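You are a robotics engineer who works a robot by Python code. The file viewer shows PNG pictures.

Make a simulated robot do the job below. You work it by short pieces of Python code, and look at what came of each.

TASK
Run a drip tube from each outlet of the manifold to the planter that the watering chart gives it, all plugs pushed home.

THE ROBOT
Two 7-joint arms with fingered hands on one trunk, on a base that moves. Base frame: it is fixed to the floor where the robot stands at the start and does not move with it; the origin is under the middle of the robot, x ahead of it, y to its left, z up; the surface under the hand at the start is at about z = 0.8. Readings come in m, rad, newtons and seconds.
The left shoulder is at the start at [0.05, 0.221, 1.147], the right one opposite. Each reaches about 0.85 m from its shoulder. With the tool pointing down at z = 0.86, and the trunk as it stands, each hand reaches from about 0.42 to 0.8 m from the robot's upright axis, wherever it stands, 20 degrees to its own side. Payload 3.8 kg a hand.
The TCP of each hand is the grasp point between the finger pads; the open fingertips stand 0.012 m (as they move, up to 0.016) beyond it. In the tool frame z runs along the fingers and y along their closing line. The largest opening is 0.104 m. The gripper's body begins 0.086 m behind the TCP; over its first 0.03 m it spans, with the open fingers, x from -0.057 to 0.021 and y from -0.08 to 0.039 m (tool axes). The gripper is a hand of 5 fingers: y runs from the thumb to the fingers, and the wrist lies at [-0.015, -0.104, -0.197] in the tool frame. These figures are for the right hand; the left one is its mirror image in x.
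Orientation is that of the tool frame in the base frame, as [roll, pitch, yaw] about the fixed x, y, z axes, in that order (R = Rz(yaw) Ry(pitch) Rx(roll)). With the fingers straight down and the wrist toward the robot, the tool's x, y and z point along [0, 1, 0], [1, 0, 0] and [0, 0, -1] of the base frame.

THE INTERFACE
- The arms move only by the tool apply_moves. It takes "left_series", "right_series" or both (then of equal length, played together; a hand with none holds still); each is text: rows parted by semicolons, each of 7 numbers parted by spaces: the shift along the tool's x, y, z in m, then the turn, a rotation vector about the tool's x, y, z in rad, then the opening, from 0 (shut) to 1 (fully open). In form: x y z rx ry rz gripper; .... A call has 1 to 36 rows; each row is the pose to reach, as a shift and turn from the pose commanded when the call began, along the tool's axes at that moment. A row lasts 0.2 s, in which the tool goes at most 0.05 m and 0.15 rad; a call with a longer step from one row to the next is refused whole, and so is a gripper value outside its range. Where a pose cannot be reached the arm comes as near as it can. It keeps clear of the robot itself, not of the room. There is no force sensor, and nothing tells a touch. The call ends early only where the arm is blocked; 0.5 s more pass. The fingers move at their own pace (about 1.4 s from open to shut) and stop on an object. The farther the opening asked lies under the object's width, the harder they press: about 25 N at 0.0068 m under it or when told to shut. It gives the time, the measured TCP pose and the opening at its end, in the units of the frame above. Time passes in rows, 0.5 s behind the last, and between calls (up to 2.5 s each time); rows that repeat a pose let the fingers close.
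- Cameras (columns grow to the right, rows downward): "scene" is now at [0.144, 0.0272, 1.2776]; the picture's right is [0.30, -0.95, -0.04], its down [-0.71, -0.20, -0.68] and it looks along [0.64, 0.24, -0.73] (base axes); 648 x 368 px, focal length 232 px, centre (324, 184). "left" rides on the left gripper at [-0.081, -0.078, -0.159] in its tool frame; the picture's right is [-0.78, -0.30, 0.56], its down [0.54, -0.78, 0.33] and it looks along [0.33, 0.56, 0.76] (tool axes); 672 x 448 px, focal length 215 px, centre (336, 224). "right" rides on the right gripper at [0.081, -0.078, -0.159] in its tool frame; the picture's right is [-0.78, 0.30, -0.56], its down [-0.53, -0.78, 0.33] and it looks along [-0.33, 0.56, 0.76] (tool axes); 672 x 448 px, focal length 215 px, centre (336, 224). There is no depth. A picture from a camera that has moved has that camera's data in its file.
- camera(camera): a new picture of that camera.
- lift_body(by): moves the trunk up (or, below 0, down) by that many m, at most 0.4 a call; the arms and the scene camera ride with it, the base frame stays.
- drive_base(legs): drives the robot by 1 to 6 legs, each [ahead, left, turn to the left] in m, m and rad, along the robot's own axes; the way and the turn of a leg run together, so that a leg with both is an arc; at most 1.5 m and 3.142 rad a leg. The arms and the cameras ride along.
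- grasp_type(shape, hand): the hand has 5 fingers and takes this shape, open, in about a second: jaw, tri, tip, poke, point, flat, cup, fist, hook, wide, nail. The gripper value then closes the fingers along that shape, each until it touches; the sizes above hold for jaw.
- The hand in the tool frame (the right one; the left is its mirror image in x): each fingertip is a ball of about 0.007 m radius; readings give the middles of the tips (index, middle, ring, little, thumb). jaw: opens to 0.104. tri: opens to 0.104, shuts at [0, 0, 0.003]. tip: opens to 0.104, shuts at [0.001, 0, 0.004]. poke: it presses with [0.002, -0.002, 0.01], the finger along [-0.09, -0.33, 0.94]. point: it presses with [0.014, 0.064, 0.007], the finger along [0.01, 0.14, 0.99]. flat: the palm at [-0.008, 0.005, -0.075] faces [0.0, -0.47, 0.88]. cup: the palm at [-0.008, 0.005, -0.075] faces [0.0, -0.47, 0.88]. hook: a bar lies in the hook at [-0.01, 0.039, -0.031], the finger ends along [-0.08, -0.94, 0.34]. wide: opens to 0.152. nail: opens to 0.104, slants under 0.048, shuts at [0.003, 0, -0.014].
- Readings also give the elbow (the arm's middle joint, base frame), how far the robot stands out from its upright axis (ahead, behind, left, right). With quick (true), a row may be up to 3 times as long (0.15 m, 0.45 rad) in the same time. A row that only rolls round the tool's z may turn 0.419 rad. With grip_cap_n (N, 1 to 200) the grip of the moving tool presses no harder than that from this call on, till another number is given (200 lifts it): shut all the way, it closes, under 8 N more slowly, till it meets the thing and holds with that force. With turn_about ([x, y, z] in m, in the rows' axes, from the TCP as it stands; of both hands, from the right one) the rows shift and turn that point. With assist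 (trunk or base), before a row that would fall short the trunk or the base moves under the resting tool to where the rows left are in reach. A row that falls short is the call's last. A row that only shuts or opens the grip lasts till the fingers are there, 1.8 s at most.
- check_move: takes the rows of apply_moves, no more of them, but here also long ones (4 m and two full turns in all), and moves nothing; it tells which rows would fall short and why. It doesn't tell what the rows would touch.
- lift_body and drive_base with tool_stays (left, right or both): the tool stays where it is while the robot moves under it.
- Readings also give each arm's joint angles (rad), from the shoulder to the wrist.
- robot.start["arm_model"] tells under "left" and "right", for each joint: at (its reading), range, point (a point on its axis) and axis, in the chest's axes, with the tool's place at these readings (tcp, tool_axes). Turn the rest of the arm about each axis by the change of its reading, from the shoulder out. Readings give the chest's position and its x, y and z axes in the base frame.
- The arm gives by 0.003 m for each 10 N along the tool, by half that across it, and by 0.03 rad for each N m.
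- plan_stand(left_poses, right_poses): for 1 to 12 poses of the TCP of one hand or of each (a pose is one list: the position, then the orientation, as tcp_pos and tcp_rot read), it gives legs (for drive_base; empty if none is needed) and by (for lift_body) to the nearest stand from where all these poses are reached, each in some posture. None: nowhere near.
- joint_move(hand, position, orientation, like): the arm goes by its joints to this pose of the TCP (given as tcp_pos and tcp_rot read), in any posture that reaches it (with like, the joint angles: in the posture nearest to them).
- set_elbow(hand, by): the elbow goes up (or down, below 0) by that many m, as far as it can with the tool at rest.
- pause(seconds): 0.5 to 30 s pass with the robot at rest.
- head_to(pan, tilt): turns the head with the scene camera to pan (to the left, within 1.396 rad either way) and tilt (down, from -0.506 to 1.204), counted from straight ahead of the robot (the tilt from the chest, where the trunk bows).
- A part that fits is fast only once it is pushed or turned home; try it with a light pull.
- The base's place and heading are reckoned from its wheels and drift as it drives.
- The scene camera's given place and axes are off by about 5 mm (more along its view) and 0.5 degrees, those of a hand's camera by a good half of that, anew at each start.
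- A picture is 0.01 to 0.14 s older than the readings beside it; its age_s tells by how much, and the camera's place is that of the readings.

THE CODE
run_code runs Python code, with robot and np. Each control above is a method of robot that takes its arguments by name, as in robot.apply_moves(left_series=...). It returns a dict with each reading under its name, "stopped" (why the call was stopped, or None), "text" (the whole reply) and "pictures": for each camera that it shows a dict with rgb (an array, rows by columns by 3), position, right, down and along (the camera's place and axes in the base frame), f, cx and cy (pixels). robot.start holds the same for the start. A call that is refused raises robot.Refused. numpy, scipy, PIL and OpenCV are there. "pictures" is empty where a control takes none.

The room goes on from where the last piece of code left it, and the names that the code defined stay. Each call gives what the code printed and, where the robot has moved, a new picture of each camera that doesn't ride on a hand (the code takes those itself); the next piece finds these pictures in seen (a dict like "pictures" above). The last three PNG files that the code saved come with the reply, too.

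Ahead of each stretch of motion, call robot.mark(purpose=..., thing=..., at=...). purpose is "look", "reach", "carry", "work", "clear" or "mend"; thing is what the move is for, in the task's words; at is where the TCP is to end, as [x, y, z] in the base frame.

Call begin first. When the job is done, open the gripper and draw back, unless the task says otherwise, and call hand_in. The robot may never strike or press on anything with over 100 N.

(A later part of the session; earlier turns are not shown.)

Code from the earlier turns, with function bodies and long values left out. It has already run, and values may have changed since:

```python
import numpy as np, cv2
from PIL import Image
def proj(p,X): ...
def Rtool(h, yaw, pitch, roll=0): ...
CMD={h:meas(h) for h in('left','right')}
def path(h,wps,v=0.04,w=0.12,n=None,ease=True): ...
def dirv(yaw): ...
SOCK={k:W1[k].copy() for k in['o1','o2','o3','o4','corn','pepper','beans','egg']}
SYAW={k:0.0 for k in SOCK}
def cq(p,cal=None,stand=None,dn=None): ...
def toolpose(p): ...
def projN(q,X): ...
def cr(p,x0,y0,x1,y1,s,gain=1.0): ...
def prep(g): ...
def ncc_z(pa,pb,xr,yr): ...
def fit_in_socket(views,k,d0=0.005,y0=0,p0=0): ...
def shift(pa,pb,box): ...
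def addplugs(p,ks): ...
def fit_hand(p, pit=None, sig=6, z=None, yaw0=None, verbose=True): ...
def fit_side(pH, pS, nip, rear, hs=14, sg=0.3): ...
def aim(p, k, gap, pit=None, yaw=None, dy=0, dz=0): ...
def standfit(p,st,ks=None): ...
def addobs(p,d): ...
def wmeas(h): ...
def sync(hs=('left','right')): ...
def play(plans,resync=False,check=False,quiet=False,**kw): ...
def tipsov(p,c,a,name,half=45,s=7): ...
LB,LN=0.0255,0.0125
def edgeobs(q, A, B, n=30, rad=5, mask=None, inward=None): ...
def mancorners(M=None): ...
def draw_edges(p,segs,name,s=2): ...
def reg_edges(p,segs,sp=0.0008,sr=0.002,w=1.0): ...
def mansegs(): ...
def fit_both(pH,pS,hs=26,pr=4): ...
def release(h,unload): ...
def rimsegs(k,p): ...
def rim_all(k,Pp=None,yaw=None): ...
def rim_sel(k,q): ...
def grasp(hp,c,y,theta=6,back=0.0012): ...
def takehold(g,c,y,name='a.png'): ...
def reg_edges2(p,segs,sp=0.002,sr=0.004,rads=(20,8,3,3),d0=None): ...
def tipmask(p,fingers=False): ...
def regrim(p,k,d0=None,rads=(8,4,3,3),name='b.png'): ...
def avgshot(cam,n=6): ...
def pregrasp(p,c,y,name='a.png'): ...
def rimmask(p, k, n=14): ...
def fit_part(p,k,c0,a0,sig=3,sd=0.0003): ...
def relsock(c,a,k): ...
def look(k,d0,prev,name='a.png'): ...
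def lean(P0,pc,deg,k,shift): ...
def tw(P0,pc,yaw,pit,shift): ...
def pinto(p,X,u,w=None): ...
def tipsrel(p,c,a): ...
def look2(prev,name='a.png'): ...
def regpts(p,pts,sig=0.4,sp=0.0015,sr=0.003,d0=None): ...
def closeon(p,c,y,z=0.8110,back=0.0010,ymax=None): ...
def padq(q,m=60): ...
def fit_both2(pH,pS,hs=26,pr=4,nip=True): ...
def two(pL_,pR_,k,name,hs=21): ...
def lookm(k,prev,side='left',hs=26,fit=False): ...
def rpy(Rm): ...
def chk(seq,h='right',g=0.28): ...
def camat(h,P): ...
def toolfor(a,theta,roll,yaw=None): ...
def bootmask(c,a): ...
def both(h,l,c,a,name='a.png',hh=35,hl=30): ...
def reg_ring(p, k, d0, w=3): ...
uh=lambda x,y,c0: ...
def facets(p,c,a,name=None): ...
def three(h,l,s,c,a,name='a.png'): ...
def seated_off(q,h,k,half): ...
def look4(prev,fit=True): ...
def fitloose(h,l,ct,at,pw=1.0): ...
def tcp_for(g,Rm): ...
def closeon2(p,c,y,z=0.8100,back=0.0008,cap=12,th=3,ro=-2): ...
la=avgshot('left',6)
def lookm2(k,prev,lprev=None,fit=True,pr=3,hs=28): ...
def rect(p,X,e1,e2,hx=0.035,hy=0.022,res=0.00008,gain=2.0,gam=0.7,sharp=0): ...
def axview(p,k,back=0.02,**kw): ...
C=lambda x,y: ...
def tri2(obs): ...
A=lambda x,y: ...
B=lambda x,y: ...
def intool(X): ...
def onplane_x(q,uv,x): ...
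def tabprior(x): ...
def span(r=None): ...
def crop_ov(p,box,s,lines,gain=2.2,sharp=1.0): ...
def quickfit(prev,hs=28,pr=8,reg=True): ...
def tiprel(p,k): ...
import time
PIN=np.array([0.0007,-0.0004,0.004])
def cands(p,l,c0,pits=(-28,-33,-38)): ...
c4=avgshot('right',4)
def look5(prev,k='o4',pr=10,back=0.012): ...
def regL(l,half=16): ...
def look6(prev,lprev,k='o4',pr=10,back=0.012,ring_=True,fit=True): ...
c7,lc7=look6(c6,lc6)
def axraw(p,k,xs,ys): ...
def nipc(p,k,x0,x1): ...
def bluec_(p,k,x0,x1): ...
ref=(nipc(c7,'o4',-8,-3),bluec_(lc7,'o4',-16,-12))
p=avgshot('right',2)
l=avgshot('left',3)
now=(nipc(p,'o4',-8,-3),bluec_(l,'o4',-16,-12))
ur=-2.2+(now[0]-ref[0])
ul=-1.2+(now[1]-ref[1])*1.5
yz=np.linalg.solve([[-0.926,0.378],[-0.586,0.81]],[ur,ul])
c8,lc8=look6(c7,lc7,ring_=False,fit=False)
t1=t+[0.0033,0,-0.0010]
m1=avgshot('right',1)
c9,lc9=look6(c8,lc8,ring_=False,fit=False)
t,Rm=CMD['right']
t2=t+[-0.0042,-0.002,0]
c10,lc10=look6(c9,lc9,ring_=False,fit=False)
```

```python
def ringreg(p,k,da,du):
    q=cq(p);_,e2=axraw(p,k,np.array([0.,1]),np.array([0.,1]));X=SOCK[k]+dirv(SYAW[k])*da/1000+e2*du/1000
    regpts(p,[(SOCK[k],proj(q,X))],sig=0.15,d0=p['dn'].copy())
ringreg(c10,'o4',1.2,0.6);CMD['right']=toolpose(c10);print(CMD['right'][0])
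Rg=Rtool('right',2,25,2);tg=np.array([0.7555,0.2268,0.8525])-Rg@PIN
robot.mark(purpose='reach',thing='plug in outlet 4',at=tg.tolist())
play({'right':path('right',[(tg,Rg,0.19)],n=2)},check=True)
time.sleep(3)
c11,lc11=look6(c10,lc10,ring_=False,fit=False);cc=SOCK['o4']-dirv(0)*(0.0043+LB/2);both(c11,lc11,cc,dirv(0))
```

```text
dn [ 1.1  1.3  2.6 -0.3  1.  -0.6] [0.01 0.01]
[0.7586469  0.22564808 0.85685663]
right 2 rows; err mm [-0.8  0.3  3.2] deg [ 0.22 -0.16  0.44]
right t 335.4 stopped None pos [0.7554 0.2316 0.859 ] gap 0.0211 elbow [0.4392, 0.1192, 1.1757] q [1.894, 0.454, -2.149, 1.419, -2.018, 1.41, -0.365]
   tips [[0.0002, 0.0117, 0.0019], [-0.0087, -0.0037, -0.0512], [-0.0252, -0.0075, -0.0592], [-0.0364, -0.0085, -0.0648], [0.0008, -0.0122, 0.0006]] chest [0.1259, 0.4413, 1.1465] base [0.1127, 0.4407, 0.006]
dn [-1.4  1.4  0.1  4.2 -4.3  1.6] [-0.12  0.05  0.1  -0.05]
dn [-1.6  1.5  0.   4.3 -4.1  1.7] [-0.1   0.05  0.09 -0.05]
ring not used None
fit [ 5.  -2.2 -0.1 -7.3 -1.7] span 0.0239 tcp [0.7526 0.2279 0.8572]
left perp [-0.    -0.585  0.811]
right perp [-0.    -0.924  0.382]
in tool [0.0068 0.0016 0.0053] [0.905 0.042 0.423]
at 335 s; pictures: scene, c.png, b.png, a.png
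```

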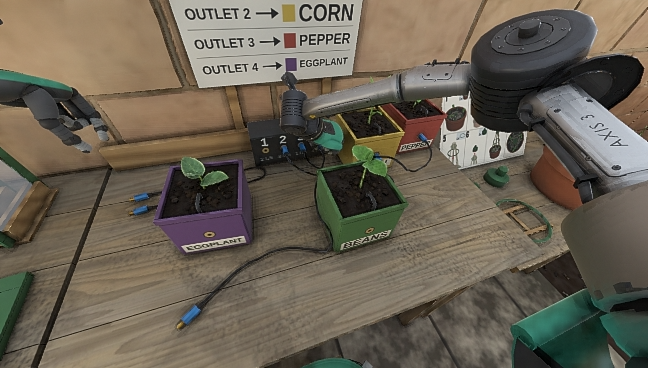

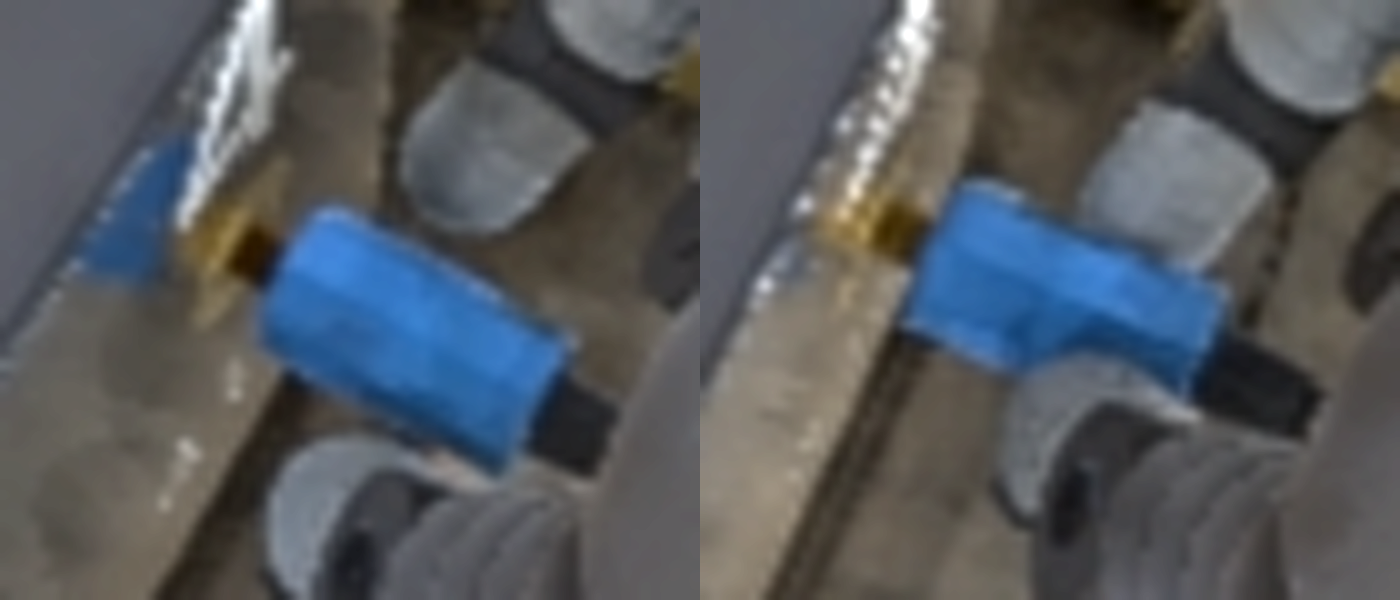

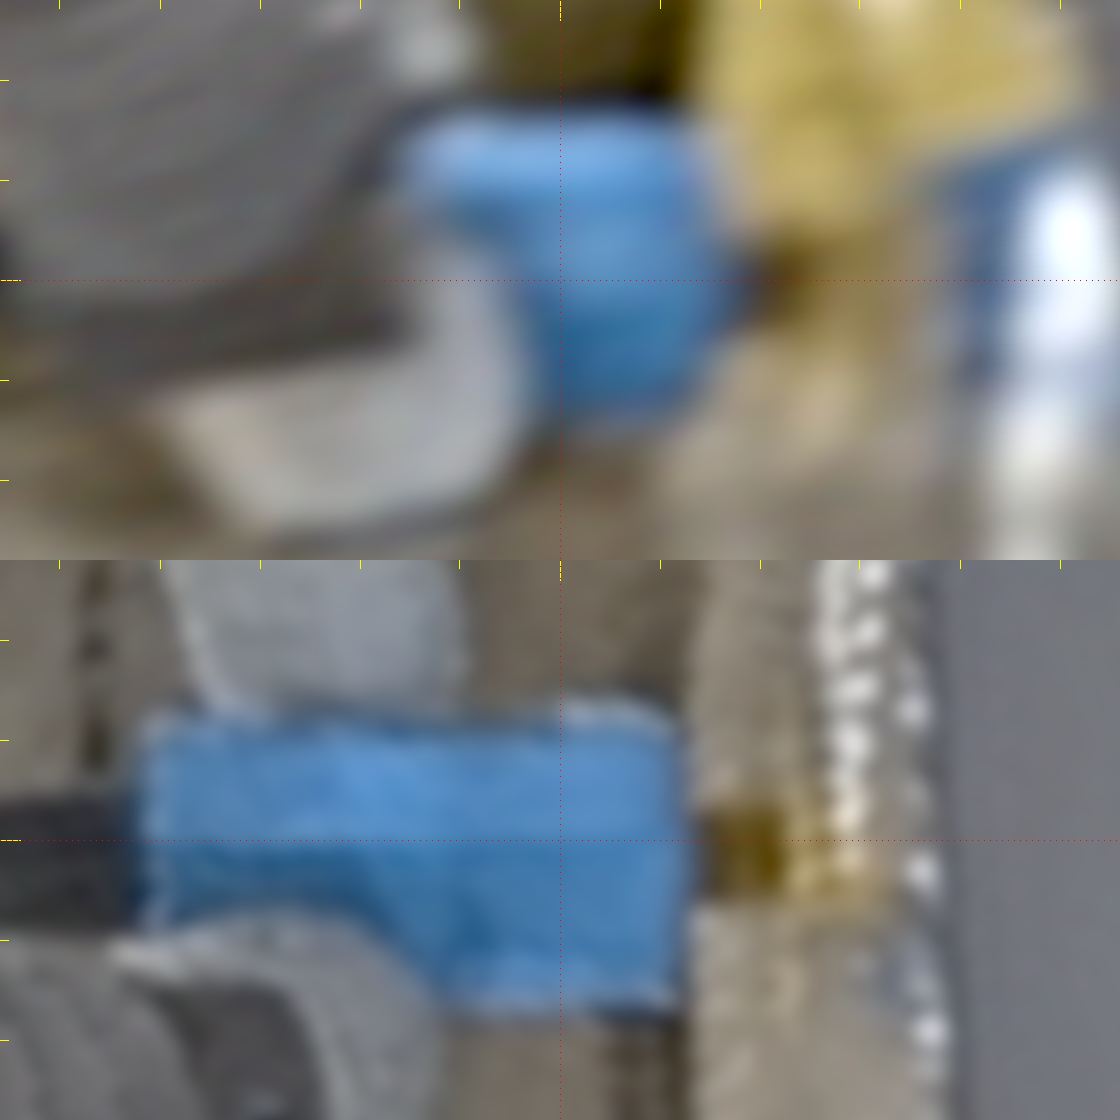

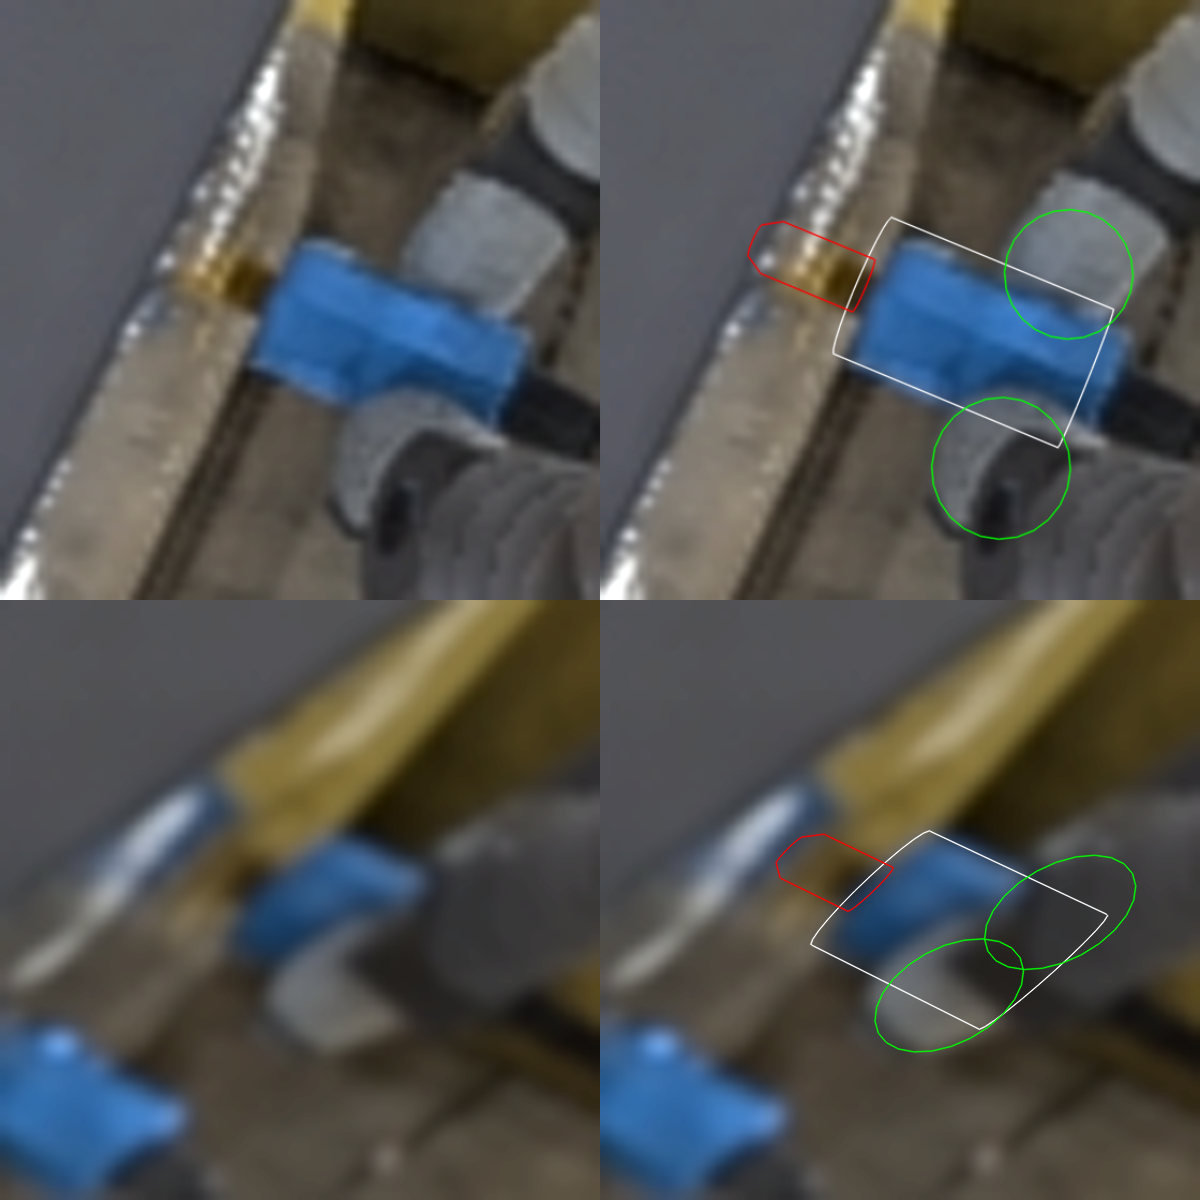

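```python
t,Rm=CMD['right'];t1=t+[0.0003,-0.0003,-0.0038]
play({'right':[(t,Rm,0.24),(t1,Rm,0.24),(t1,Rm,0.24)]})
c12=avgshot('right',3);c12['dn']=c11['dn'].copy();lc12=avgshot('left',6);lc12['dn']=la['dn'].copy()
reg_edges2(c12,mansegs(),rads=(6,4,3),d0=c4['dn'].copy(),sp=0.0012,sr=0.0015)
both(c12,lc12,cc,dirv(0));tt,RR=toolpose(c12);print(tt,'pinch',tt+RR@PIN)
Image.fromarray(np.vstack([axview(lc12,'o4',back=0.012,sharp=1.2,hx=0.028,hy=0.02,res=0.00006),axview(c12,'o4',back=0.012,gain=1.5,hx=0.028,hy=0.02,res=0.00006)])).save('b.png')
```

```text
right 3 rows; err mm [-0.4 -0.   4.3] deg [ 0.16 -0.05  0.53]
right t 336.7 stopped None pos [0.7561 0.231  0.8563] gap 0.0223 elbow [0.4396, 0.1169, 1.1735] q [1.887, 0.452, -2.152, 1.417, -2.023, 1.405, -0.361]
   tips [[0.0008, 0.0133, 0.0028], [-0.0087, -0.0037, -0.0512], [-0.0252, -0.0075, -0.0592], [-0.0364, -0.0085, -0.0648], [0.0012, -0.0156, 0.0013]] chest [0.1258, 0.4414, 1.1465] base [0.1126, 0.4407, 0.006]
6 edges 134 med 0.22 dn [ 0.5  0.2  1.2  0.8 -0.  -0.2]
4 edges 134 med 0.23 dn [ 0.5  0.2  1.3  0.9 -0.1 -0.3]
3 edges 136 med 0.22 dn [ 0.5  0.2  1.3  0.9 -0.1 -0.3]
in tool [0.0068 0.0006 0.0032] [0.904 0.046 0.425]
[0.75350229 0.22705308 0.85518067] pinch [0.75581511 0.22767391 0.85187683]
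left perp [-0.    -0.587  0.81 ]
right perp [-0.    -0.924  0.383]
at 337 s; pictures: scene, a.png, b.png
```

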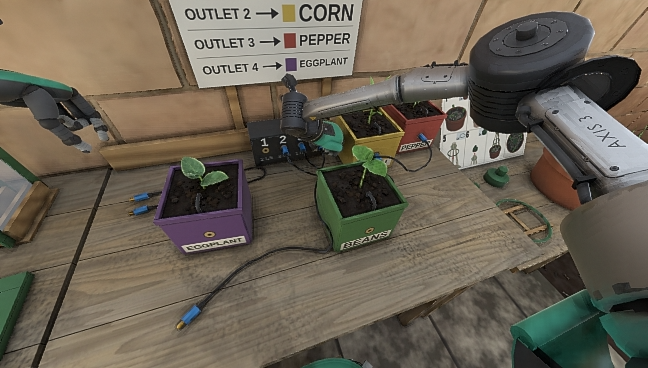

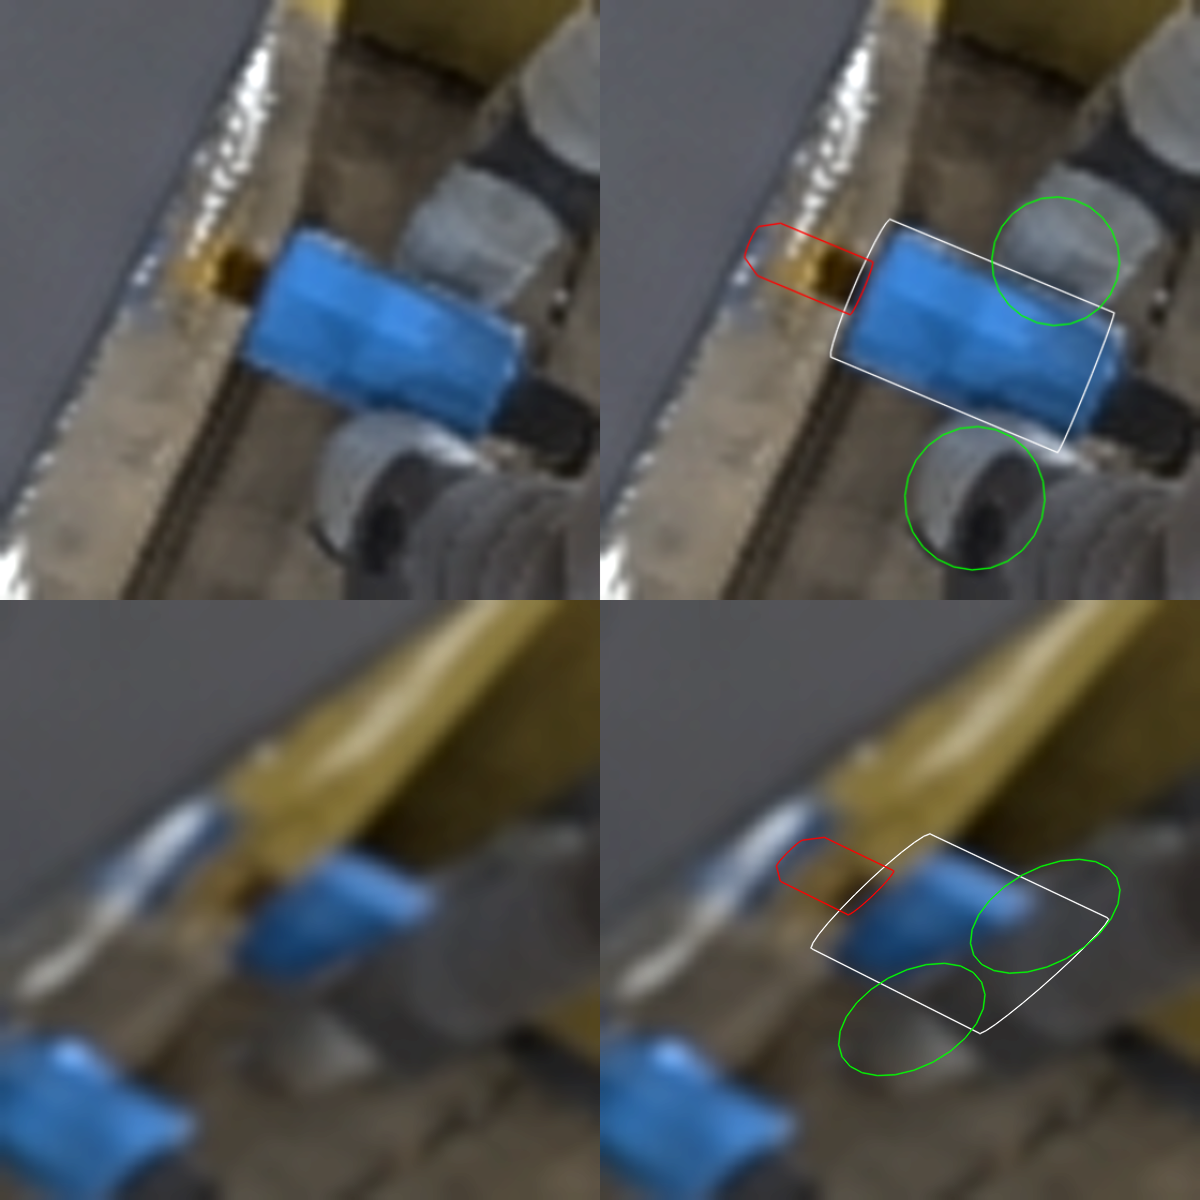

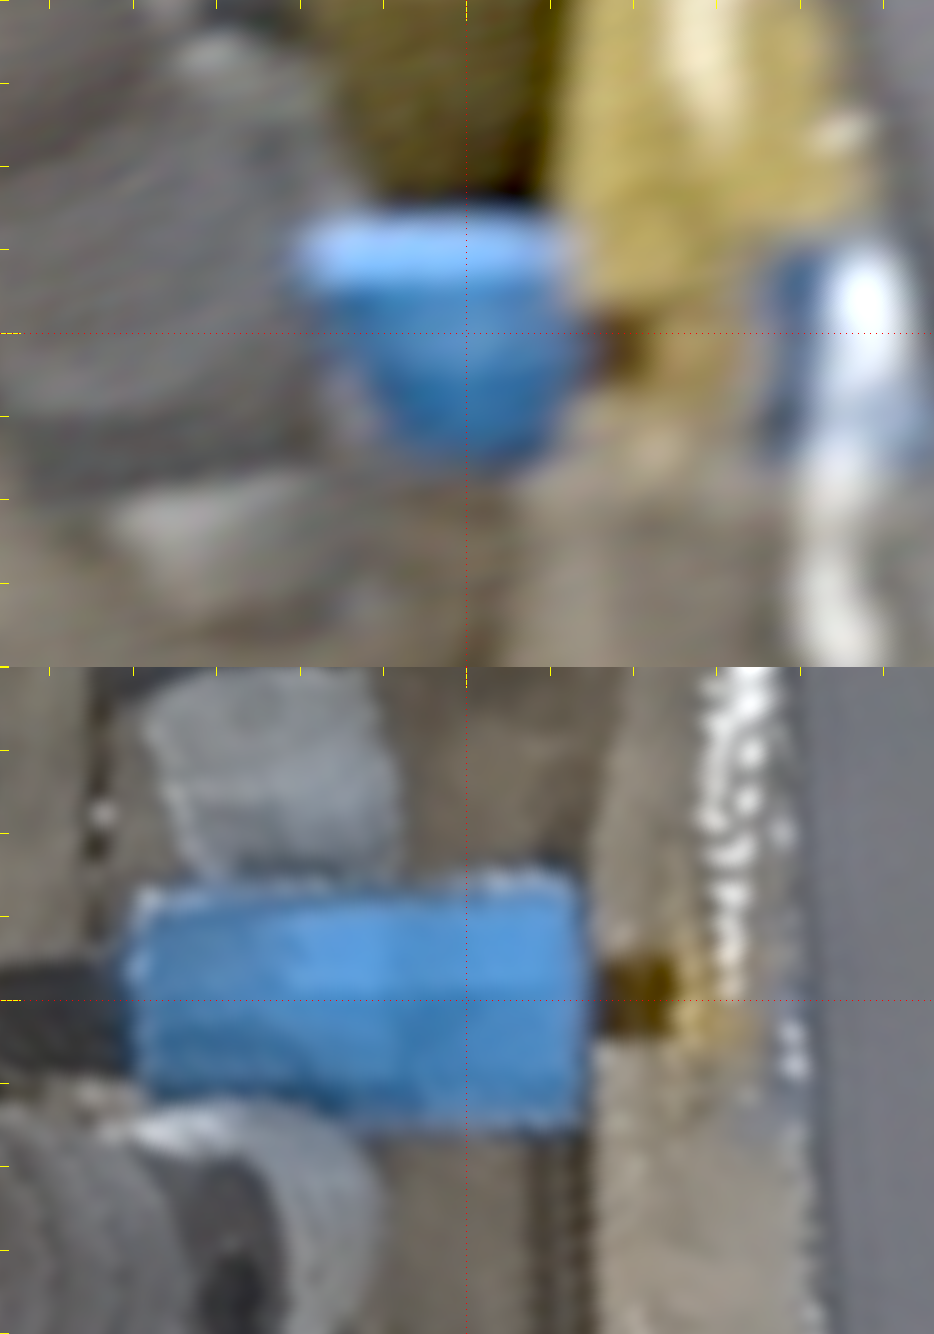

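```python
t,Rm=CMD['right']
robot.mark(purpose='work',thing='plug pushed home in outlet 4',at=(t+[0.005,0,0.003]).tolist())
play({'right':[(t,Rm,0.0)]+[(t+np.array(d)*1e-3,Rm,0.0) for d in ((1.5,0.3,0.8),(4.5,1.3,1.5),(8,2.5,1.8),(11,3.4,1.8),(13,3.8,1.8))]},grip_cap_n=200)
def look7(prev,k='o4'):
    p=avgshot('right',2);p=avgshot('right',3);l=avgshot('left',6);l['dn']=la['dn'].copy();p['dn']=prev['dn'].copy()
    reg_edges2(p,mansegs(),rads=(6,4,3),d0=prev['dn'].copy(),sp=0.0012,sr=0.0015);print(toolpose(p)[0])
    Image.fromarray(np.hstack([cr(x,290,228,360,288,10,1.7) for x in (prev,p)])).save('c.png')
    Image.fromarray(np.vstack([axview(l,k,back=0.012,sharp=1.2,hx=0.028,hy=0.016,res=0.00006),axview(p,k,back=0.012,gain=1.5,hx=0.028,hy=0.016,res=0.00006),axview(p,'o3',back=0.012,gain=1.5,hx=0.028,hy=0.016,res=0.00006)])).save('b.png');return p,l
c13,lc13=look7(c12)
```

```text
right 6 rows; err mm [-3.9 -4.3  2.3] deg [0.05 0.35 0.2 ]
right t 338.4 stopped None pos [0.7656 0.2305 0.8561] gap 0.0095 elbow [0.4447, 0.1237, 1.1697] q [1.869, 0.422, -2.142, 1.347, -2.007, 1.4, -0.4]
   tips [[0.0008, 0.0103, 0.0033], [-0.0083, -0.0031, -0.0548], [-0.0257, -0.0077, -0.0632], [-0.0357, -0.0082, -0.0682], [-0.0007, -0.0115, 0.0005]] chest [0.125, 0.441, 1.1478] base [0.1125, 0.4406, 0.004]
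6 edges 123 med 0.18 dn [-0.9  1.2 -1.1  0.3 -1.  -0.4]
4 edges 124 med 0.16 dn [-0.9  1.3 -1.3  0.3 -0.6 -0.2]
3 edges 127 med 0.15 dn [-0.9  1.3 -1.3  0.3 -0.6 -0.1]
[0.76225979 0.22713184 0.85614408]
left perp [-0.    -0.589  0.808]
right perp [-0.    -0.923  0.385]
right perp [-0.   -0.99  0.14]
at 338 s; pictures: scene, c.png, b.png
```

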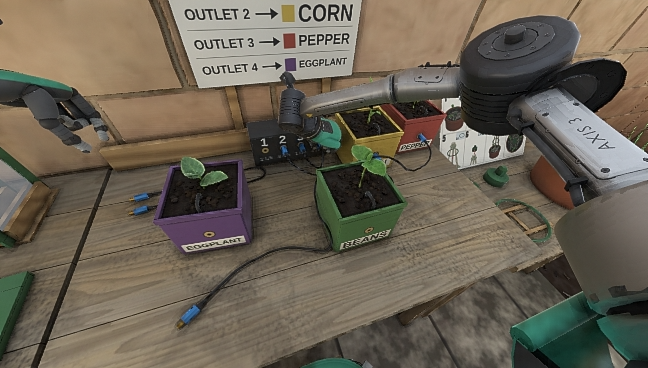

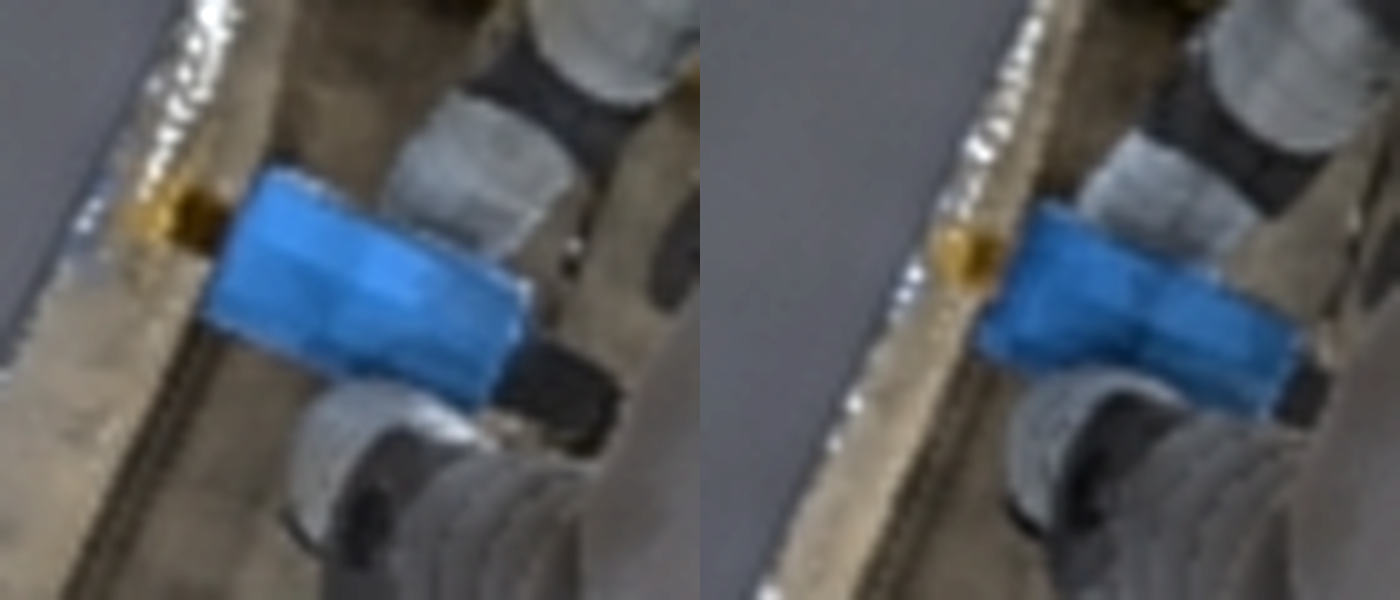

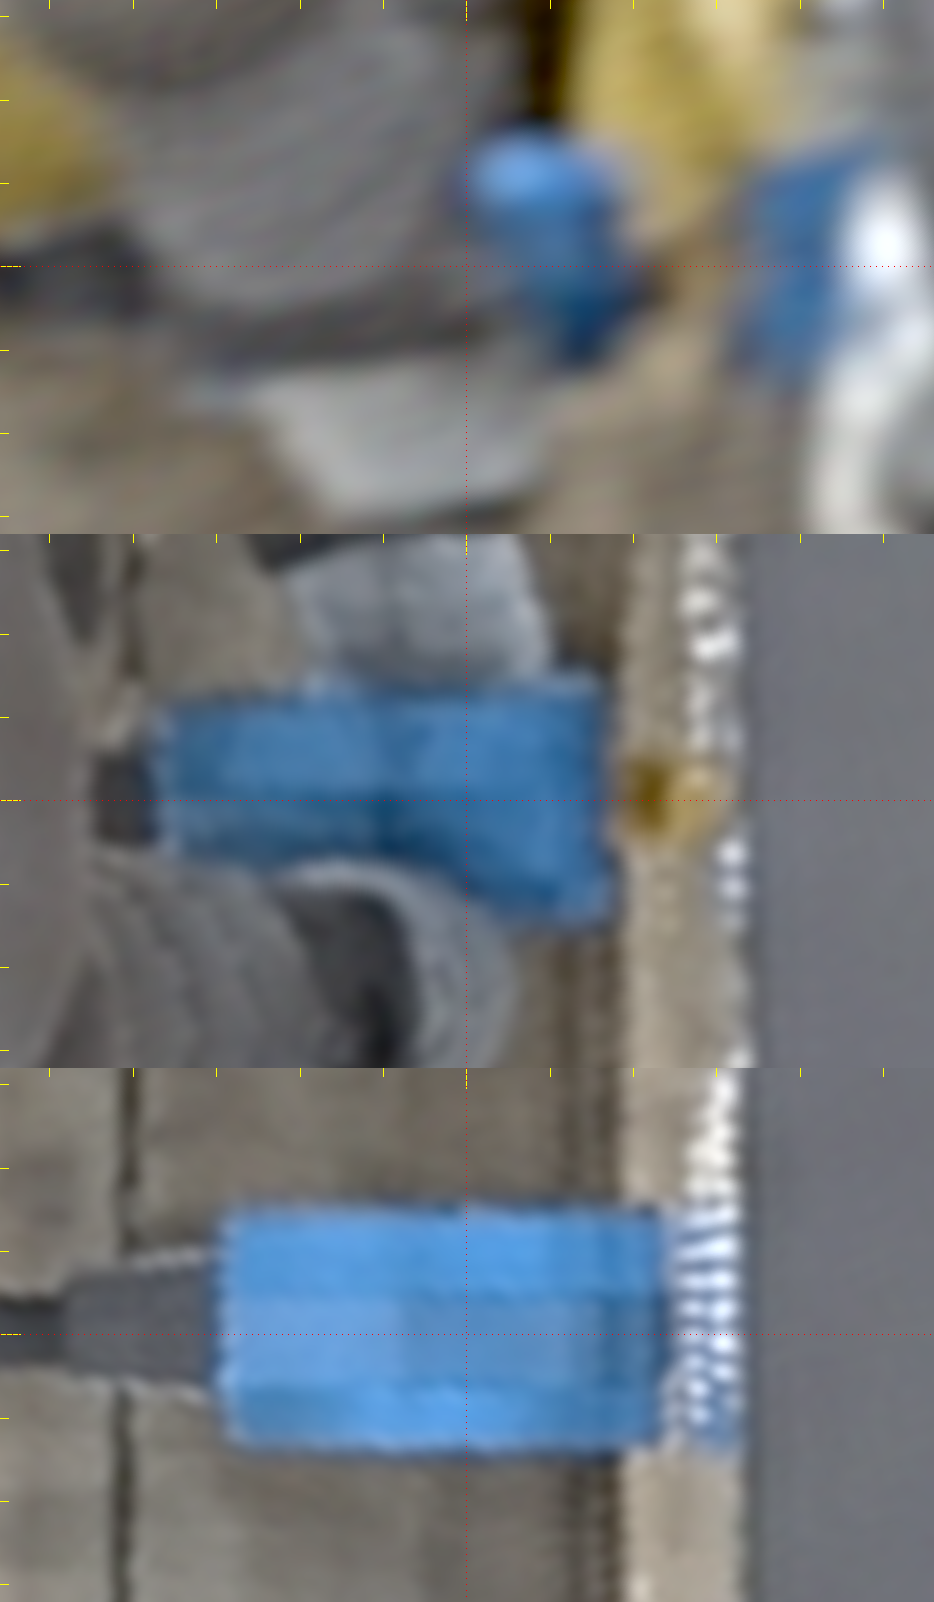

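```python
t,Rm=CMD['right'];t0=t-np.array([0.0035,0.0038,0.0018])
# unloaded start of the last push was c12: pinch there known from the picture
tc,Rc=toolpose(c12);tstart=t-np.array([0.013,0.0038,0.0018]);pin12=tc+Rc@np.array([0.0007,-0.0004,0.0035])
want=np.array([0.7400,0.2264,0.8543]);t1=tstart+(want-pin12);print((t1-tstart)*1000)
robot.mark(purpose='reach',thing='plug in outlet 4',at=t1.tolist())
play({'right':[(t0,Rm,0.15),(t0,Rm,0.28),((t0+t1)/2,Rm,0.28),(t1,Rm,0.24),(t1,Rm,0.2)]})
time.sleep(3)
c14,lc14=look7(c12);tt,RR=toolpose(c14);print('pinch',tt+RR@PIN)
cc=SOCK['o4']-dirv(0)*(0.0040+LB/2);both(c14,lc14,cc,dirv(0),hh=42)
```

```text
[-15.60285786  -1.24854231   1.97117435]
right 5 rows; err mm [-0.2 -1.5  4.6] deg [-0.05 -0.11  0.55]
right t 340.9 stopped None pos [0.7407 0.2283 0.8586] gap 0.0182 elbow [0.4346, 0.1071, 1.1771] q [1.906, 0.492, -2.154, 1.499, -2.035, 1.428, -0.328]
   tips [[0.0002, 0.0183, 0.004], [-0.0095, -0.0047, -0.048], [-0.0251, -0.0071, -0.0567], [-0.0363, -0.0079, -0.0613], [-0.0004, -0.0192, 0.0031]] chest [0.1251, 0.4421, 1.1476] base [0.1126, 0.4406, 0.006]
6 edges 143 med 0.30 dn [ 0.   0.4  1.4  1.4 -0.4 -1.7]
4 edges 140 med 0.26 dn [ 0.1  0.9  1.4  3.5 -0.3 -0.9]
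3 edges 138 med 0.24 dn [ 0.   1.   1.4  4.  -0.3 -0.9]
[0.73903023 0.22432925 0.85721618]
left perp [-0.    -0.584  0.812]
right perp [-0.    -0.929  0.371]
right perp [-0.    -0.992  0.125]
pinch [0.74134583 0.22493631 0.85391172]
in tool [ 0.0194 -0.0014  0.0114] [0.904 0.044 0.425]
at 341 s; pictures: scene, c.png, b.png, a.png
```

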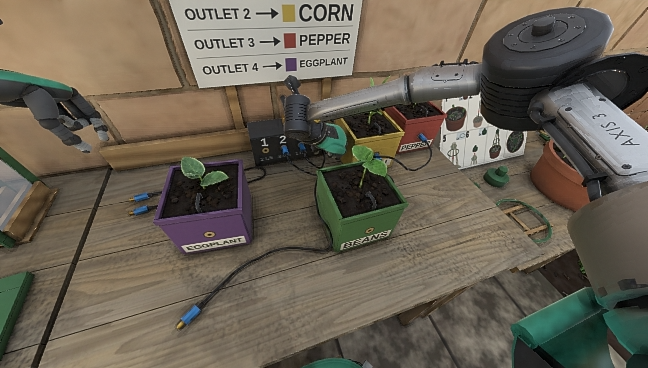

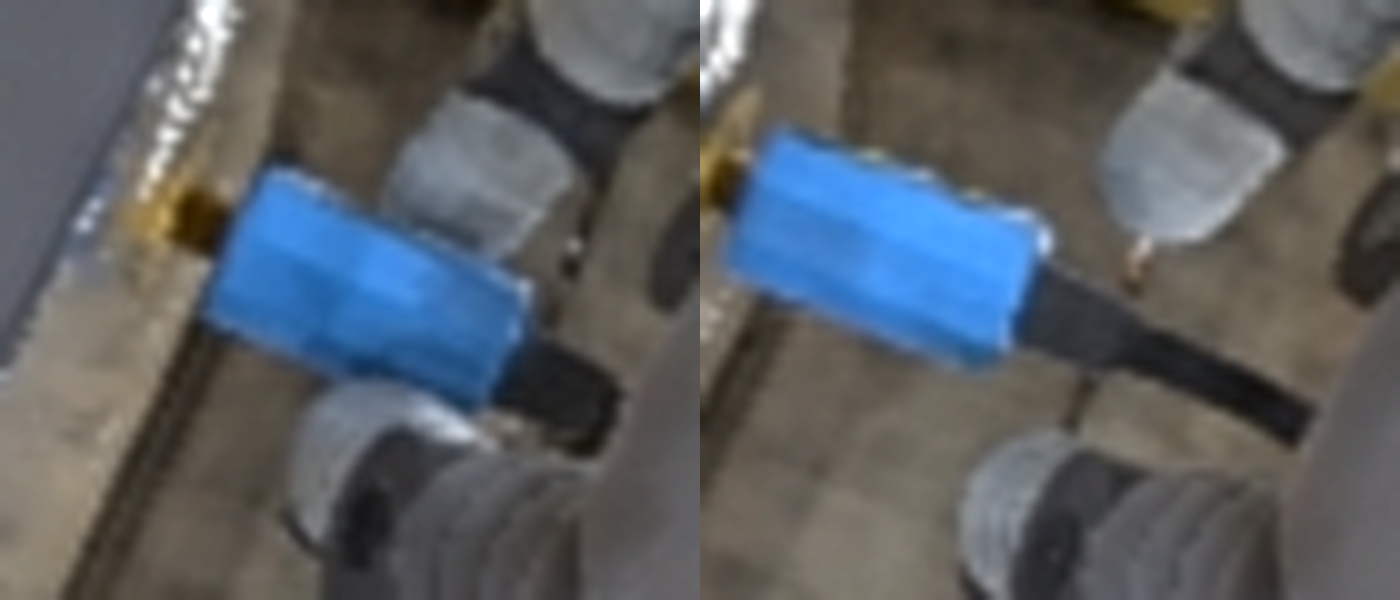

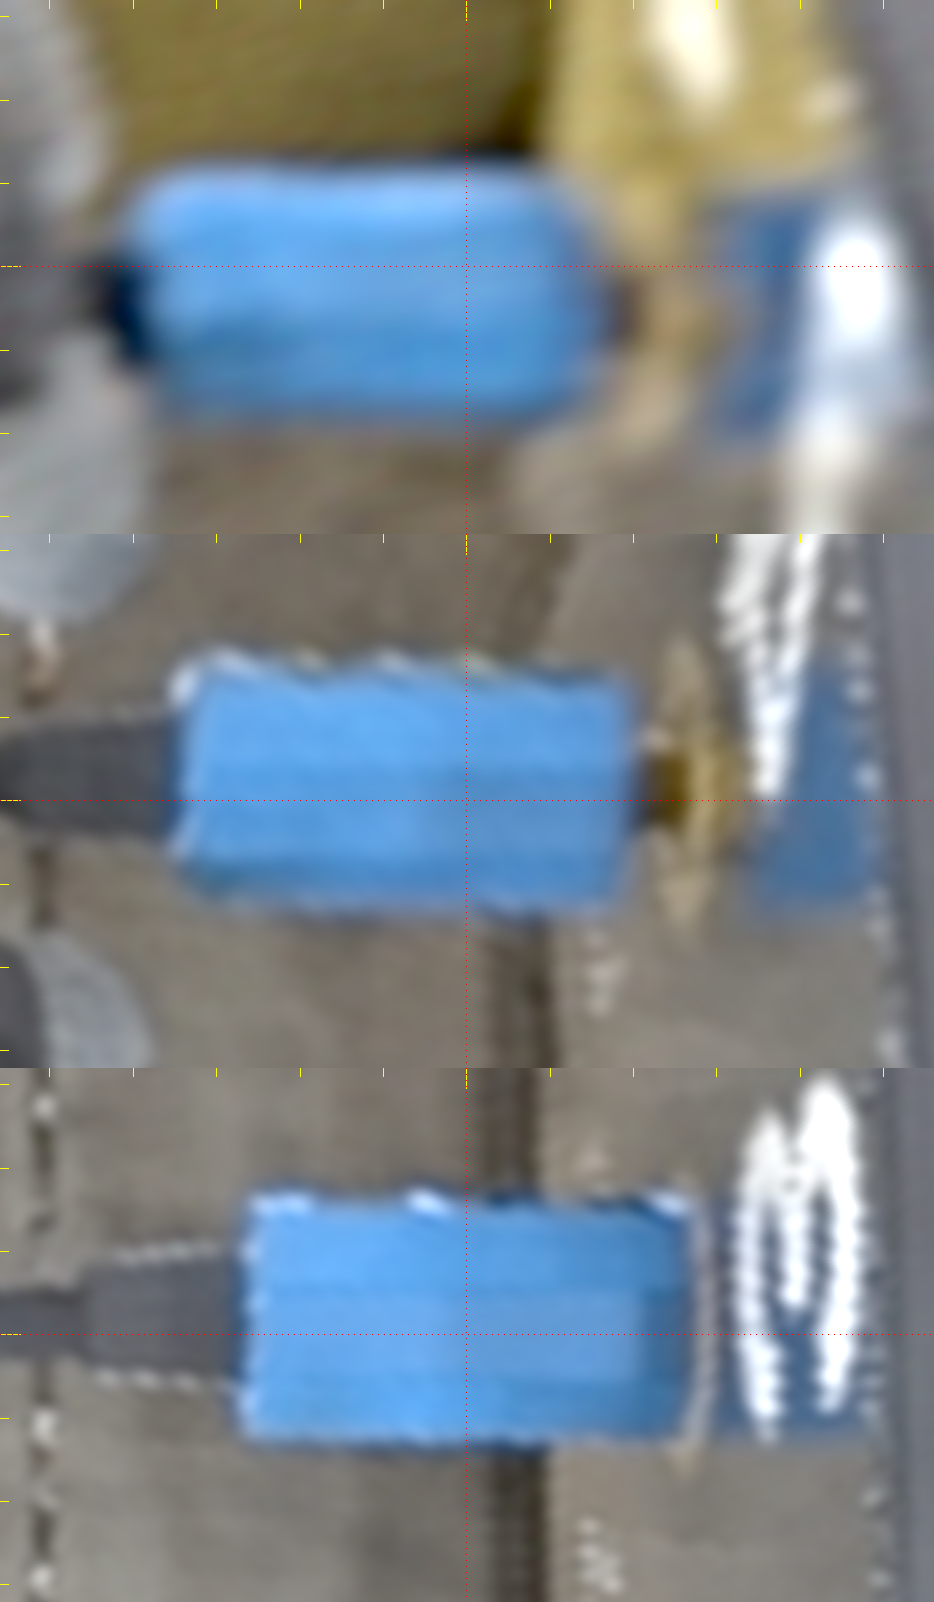

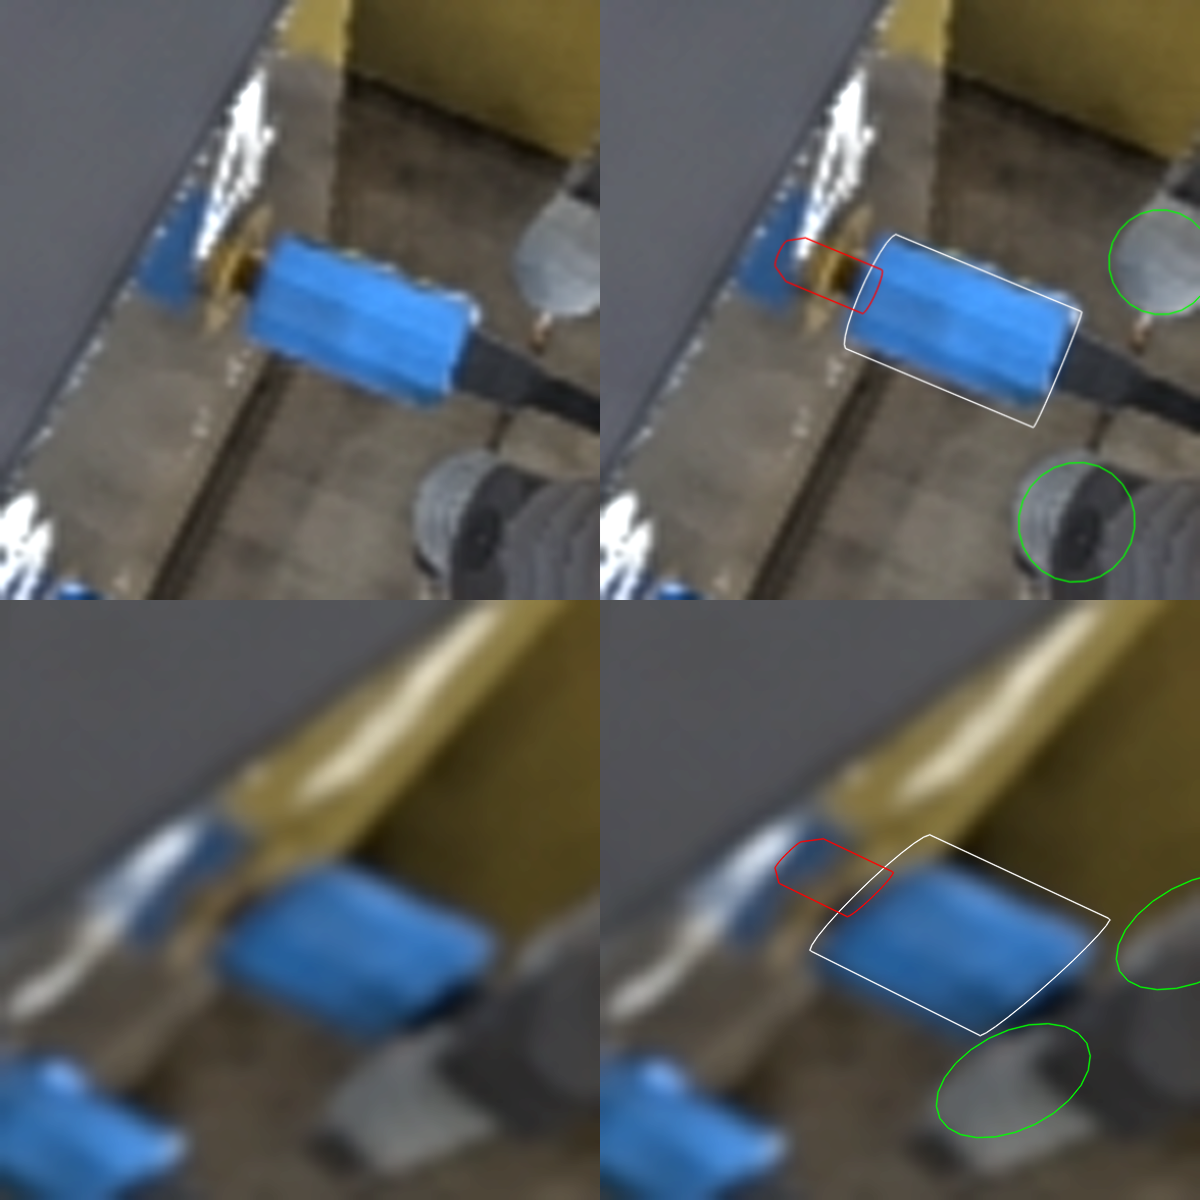

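```python
t,Rm=CMD['right'];t=t+[0.0005,0.0006,0.0004]
robot.mark(purpose='work',thing='plug pushed home in outlet 4',at=(t+[0.006,0,0.003]).tolist())
play({'right':[(t,Rm,0.0)]+[(t+np.array(d)*1e-3,Rm,0.0) for d in ((2,0.2,0.2),(5,1.5,0.8),(8,2.8,1.5),(11,4.0,2.1),(13,4.6,2.4))]})
c15,lc15=look7(c14)
```

```text
right 6 rows; err mm [-9.2 -4.1 -1.8] deg [0.15 0.69 0.02]
right t 342.8 stopped None pos [0.7452 0.2309 0.855 ] gap 0.0001 elbow [0.4422, 0.1138, 1.1736] q [1.89, 0.463, -2.147, 1.445, -2.016, 1.429, -0.351]
   tips [[0.0008, 0.0073, 0.0033], [-0.0091, -0.0023, -0.0568], [-0.025, -0.0066, -0.0644], [-0.036, -0.0071, -0.069], [-0.0029, -0.0021, 0.0006]] chest [0.124, 0.4408, 1.1481] base [0.1123, 0.4406, 0.004]
6 edges 140 med 0.31 dn [-0.6  0.4  1.2  0.8 -0.3 -0.6]
4 edges 138 med 0.27 dn [-0.4  0.5  1.1  0.8 -0.3 -0.5]
3 edges 141 med 0.26 dn [-0.5  0.5  1.1  0.8 -0.3 -0.5]
[0.74262587 0.226648   0.85533941]
left perp [-0.    -0.588  0.809]
right perp [-0.    -0.924  0.383]
right perp [-0.    -0.991  0.137]
at 343 s; pictures: scene, c.png, b.png
```

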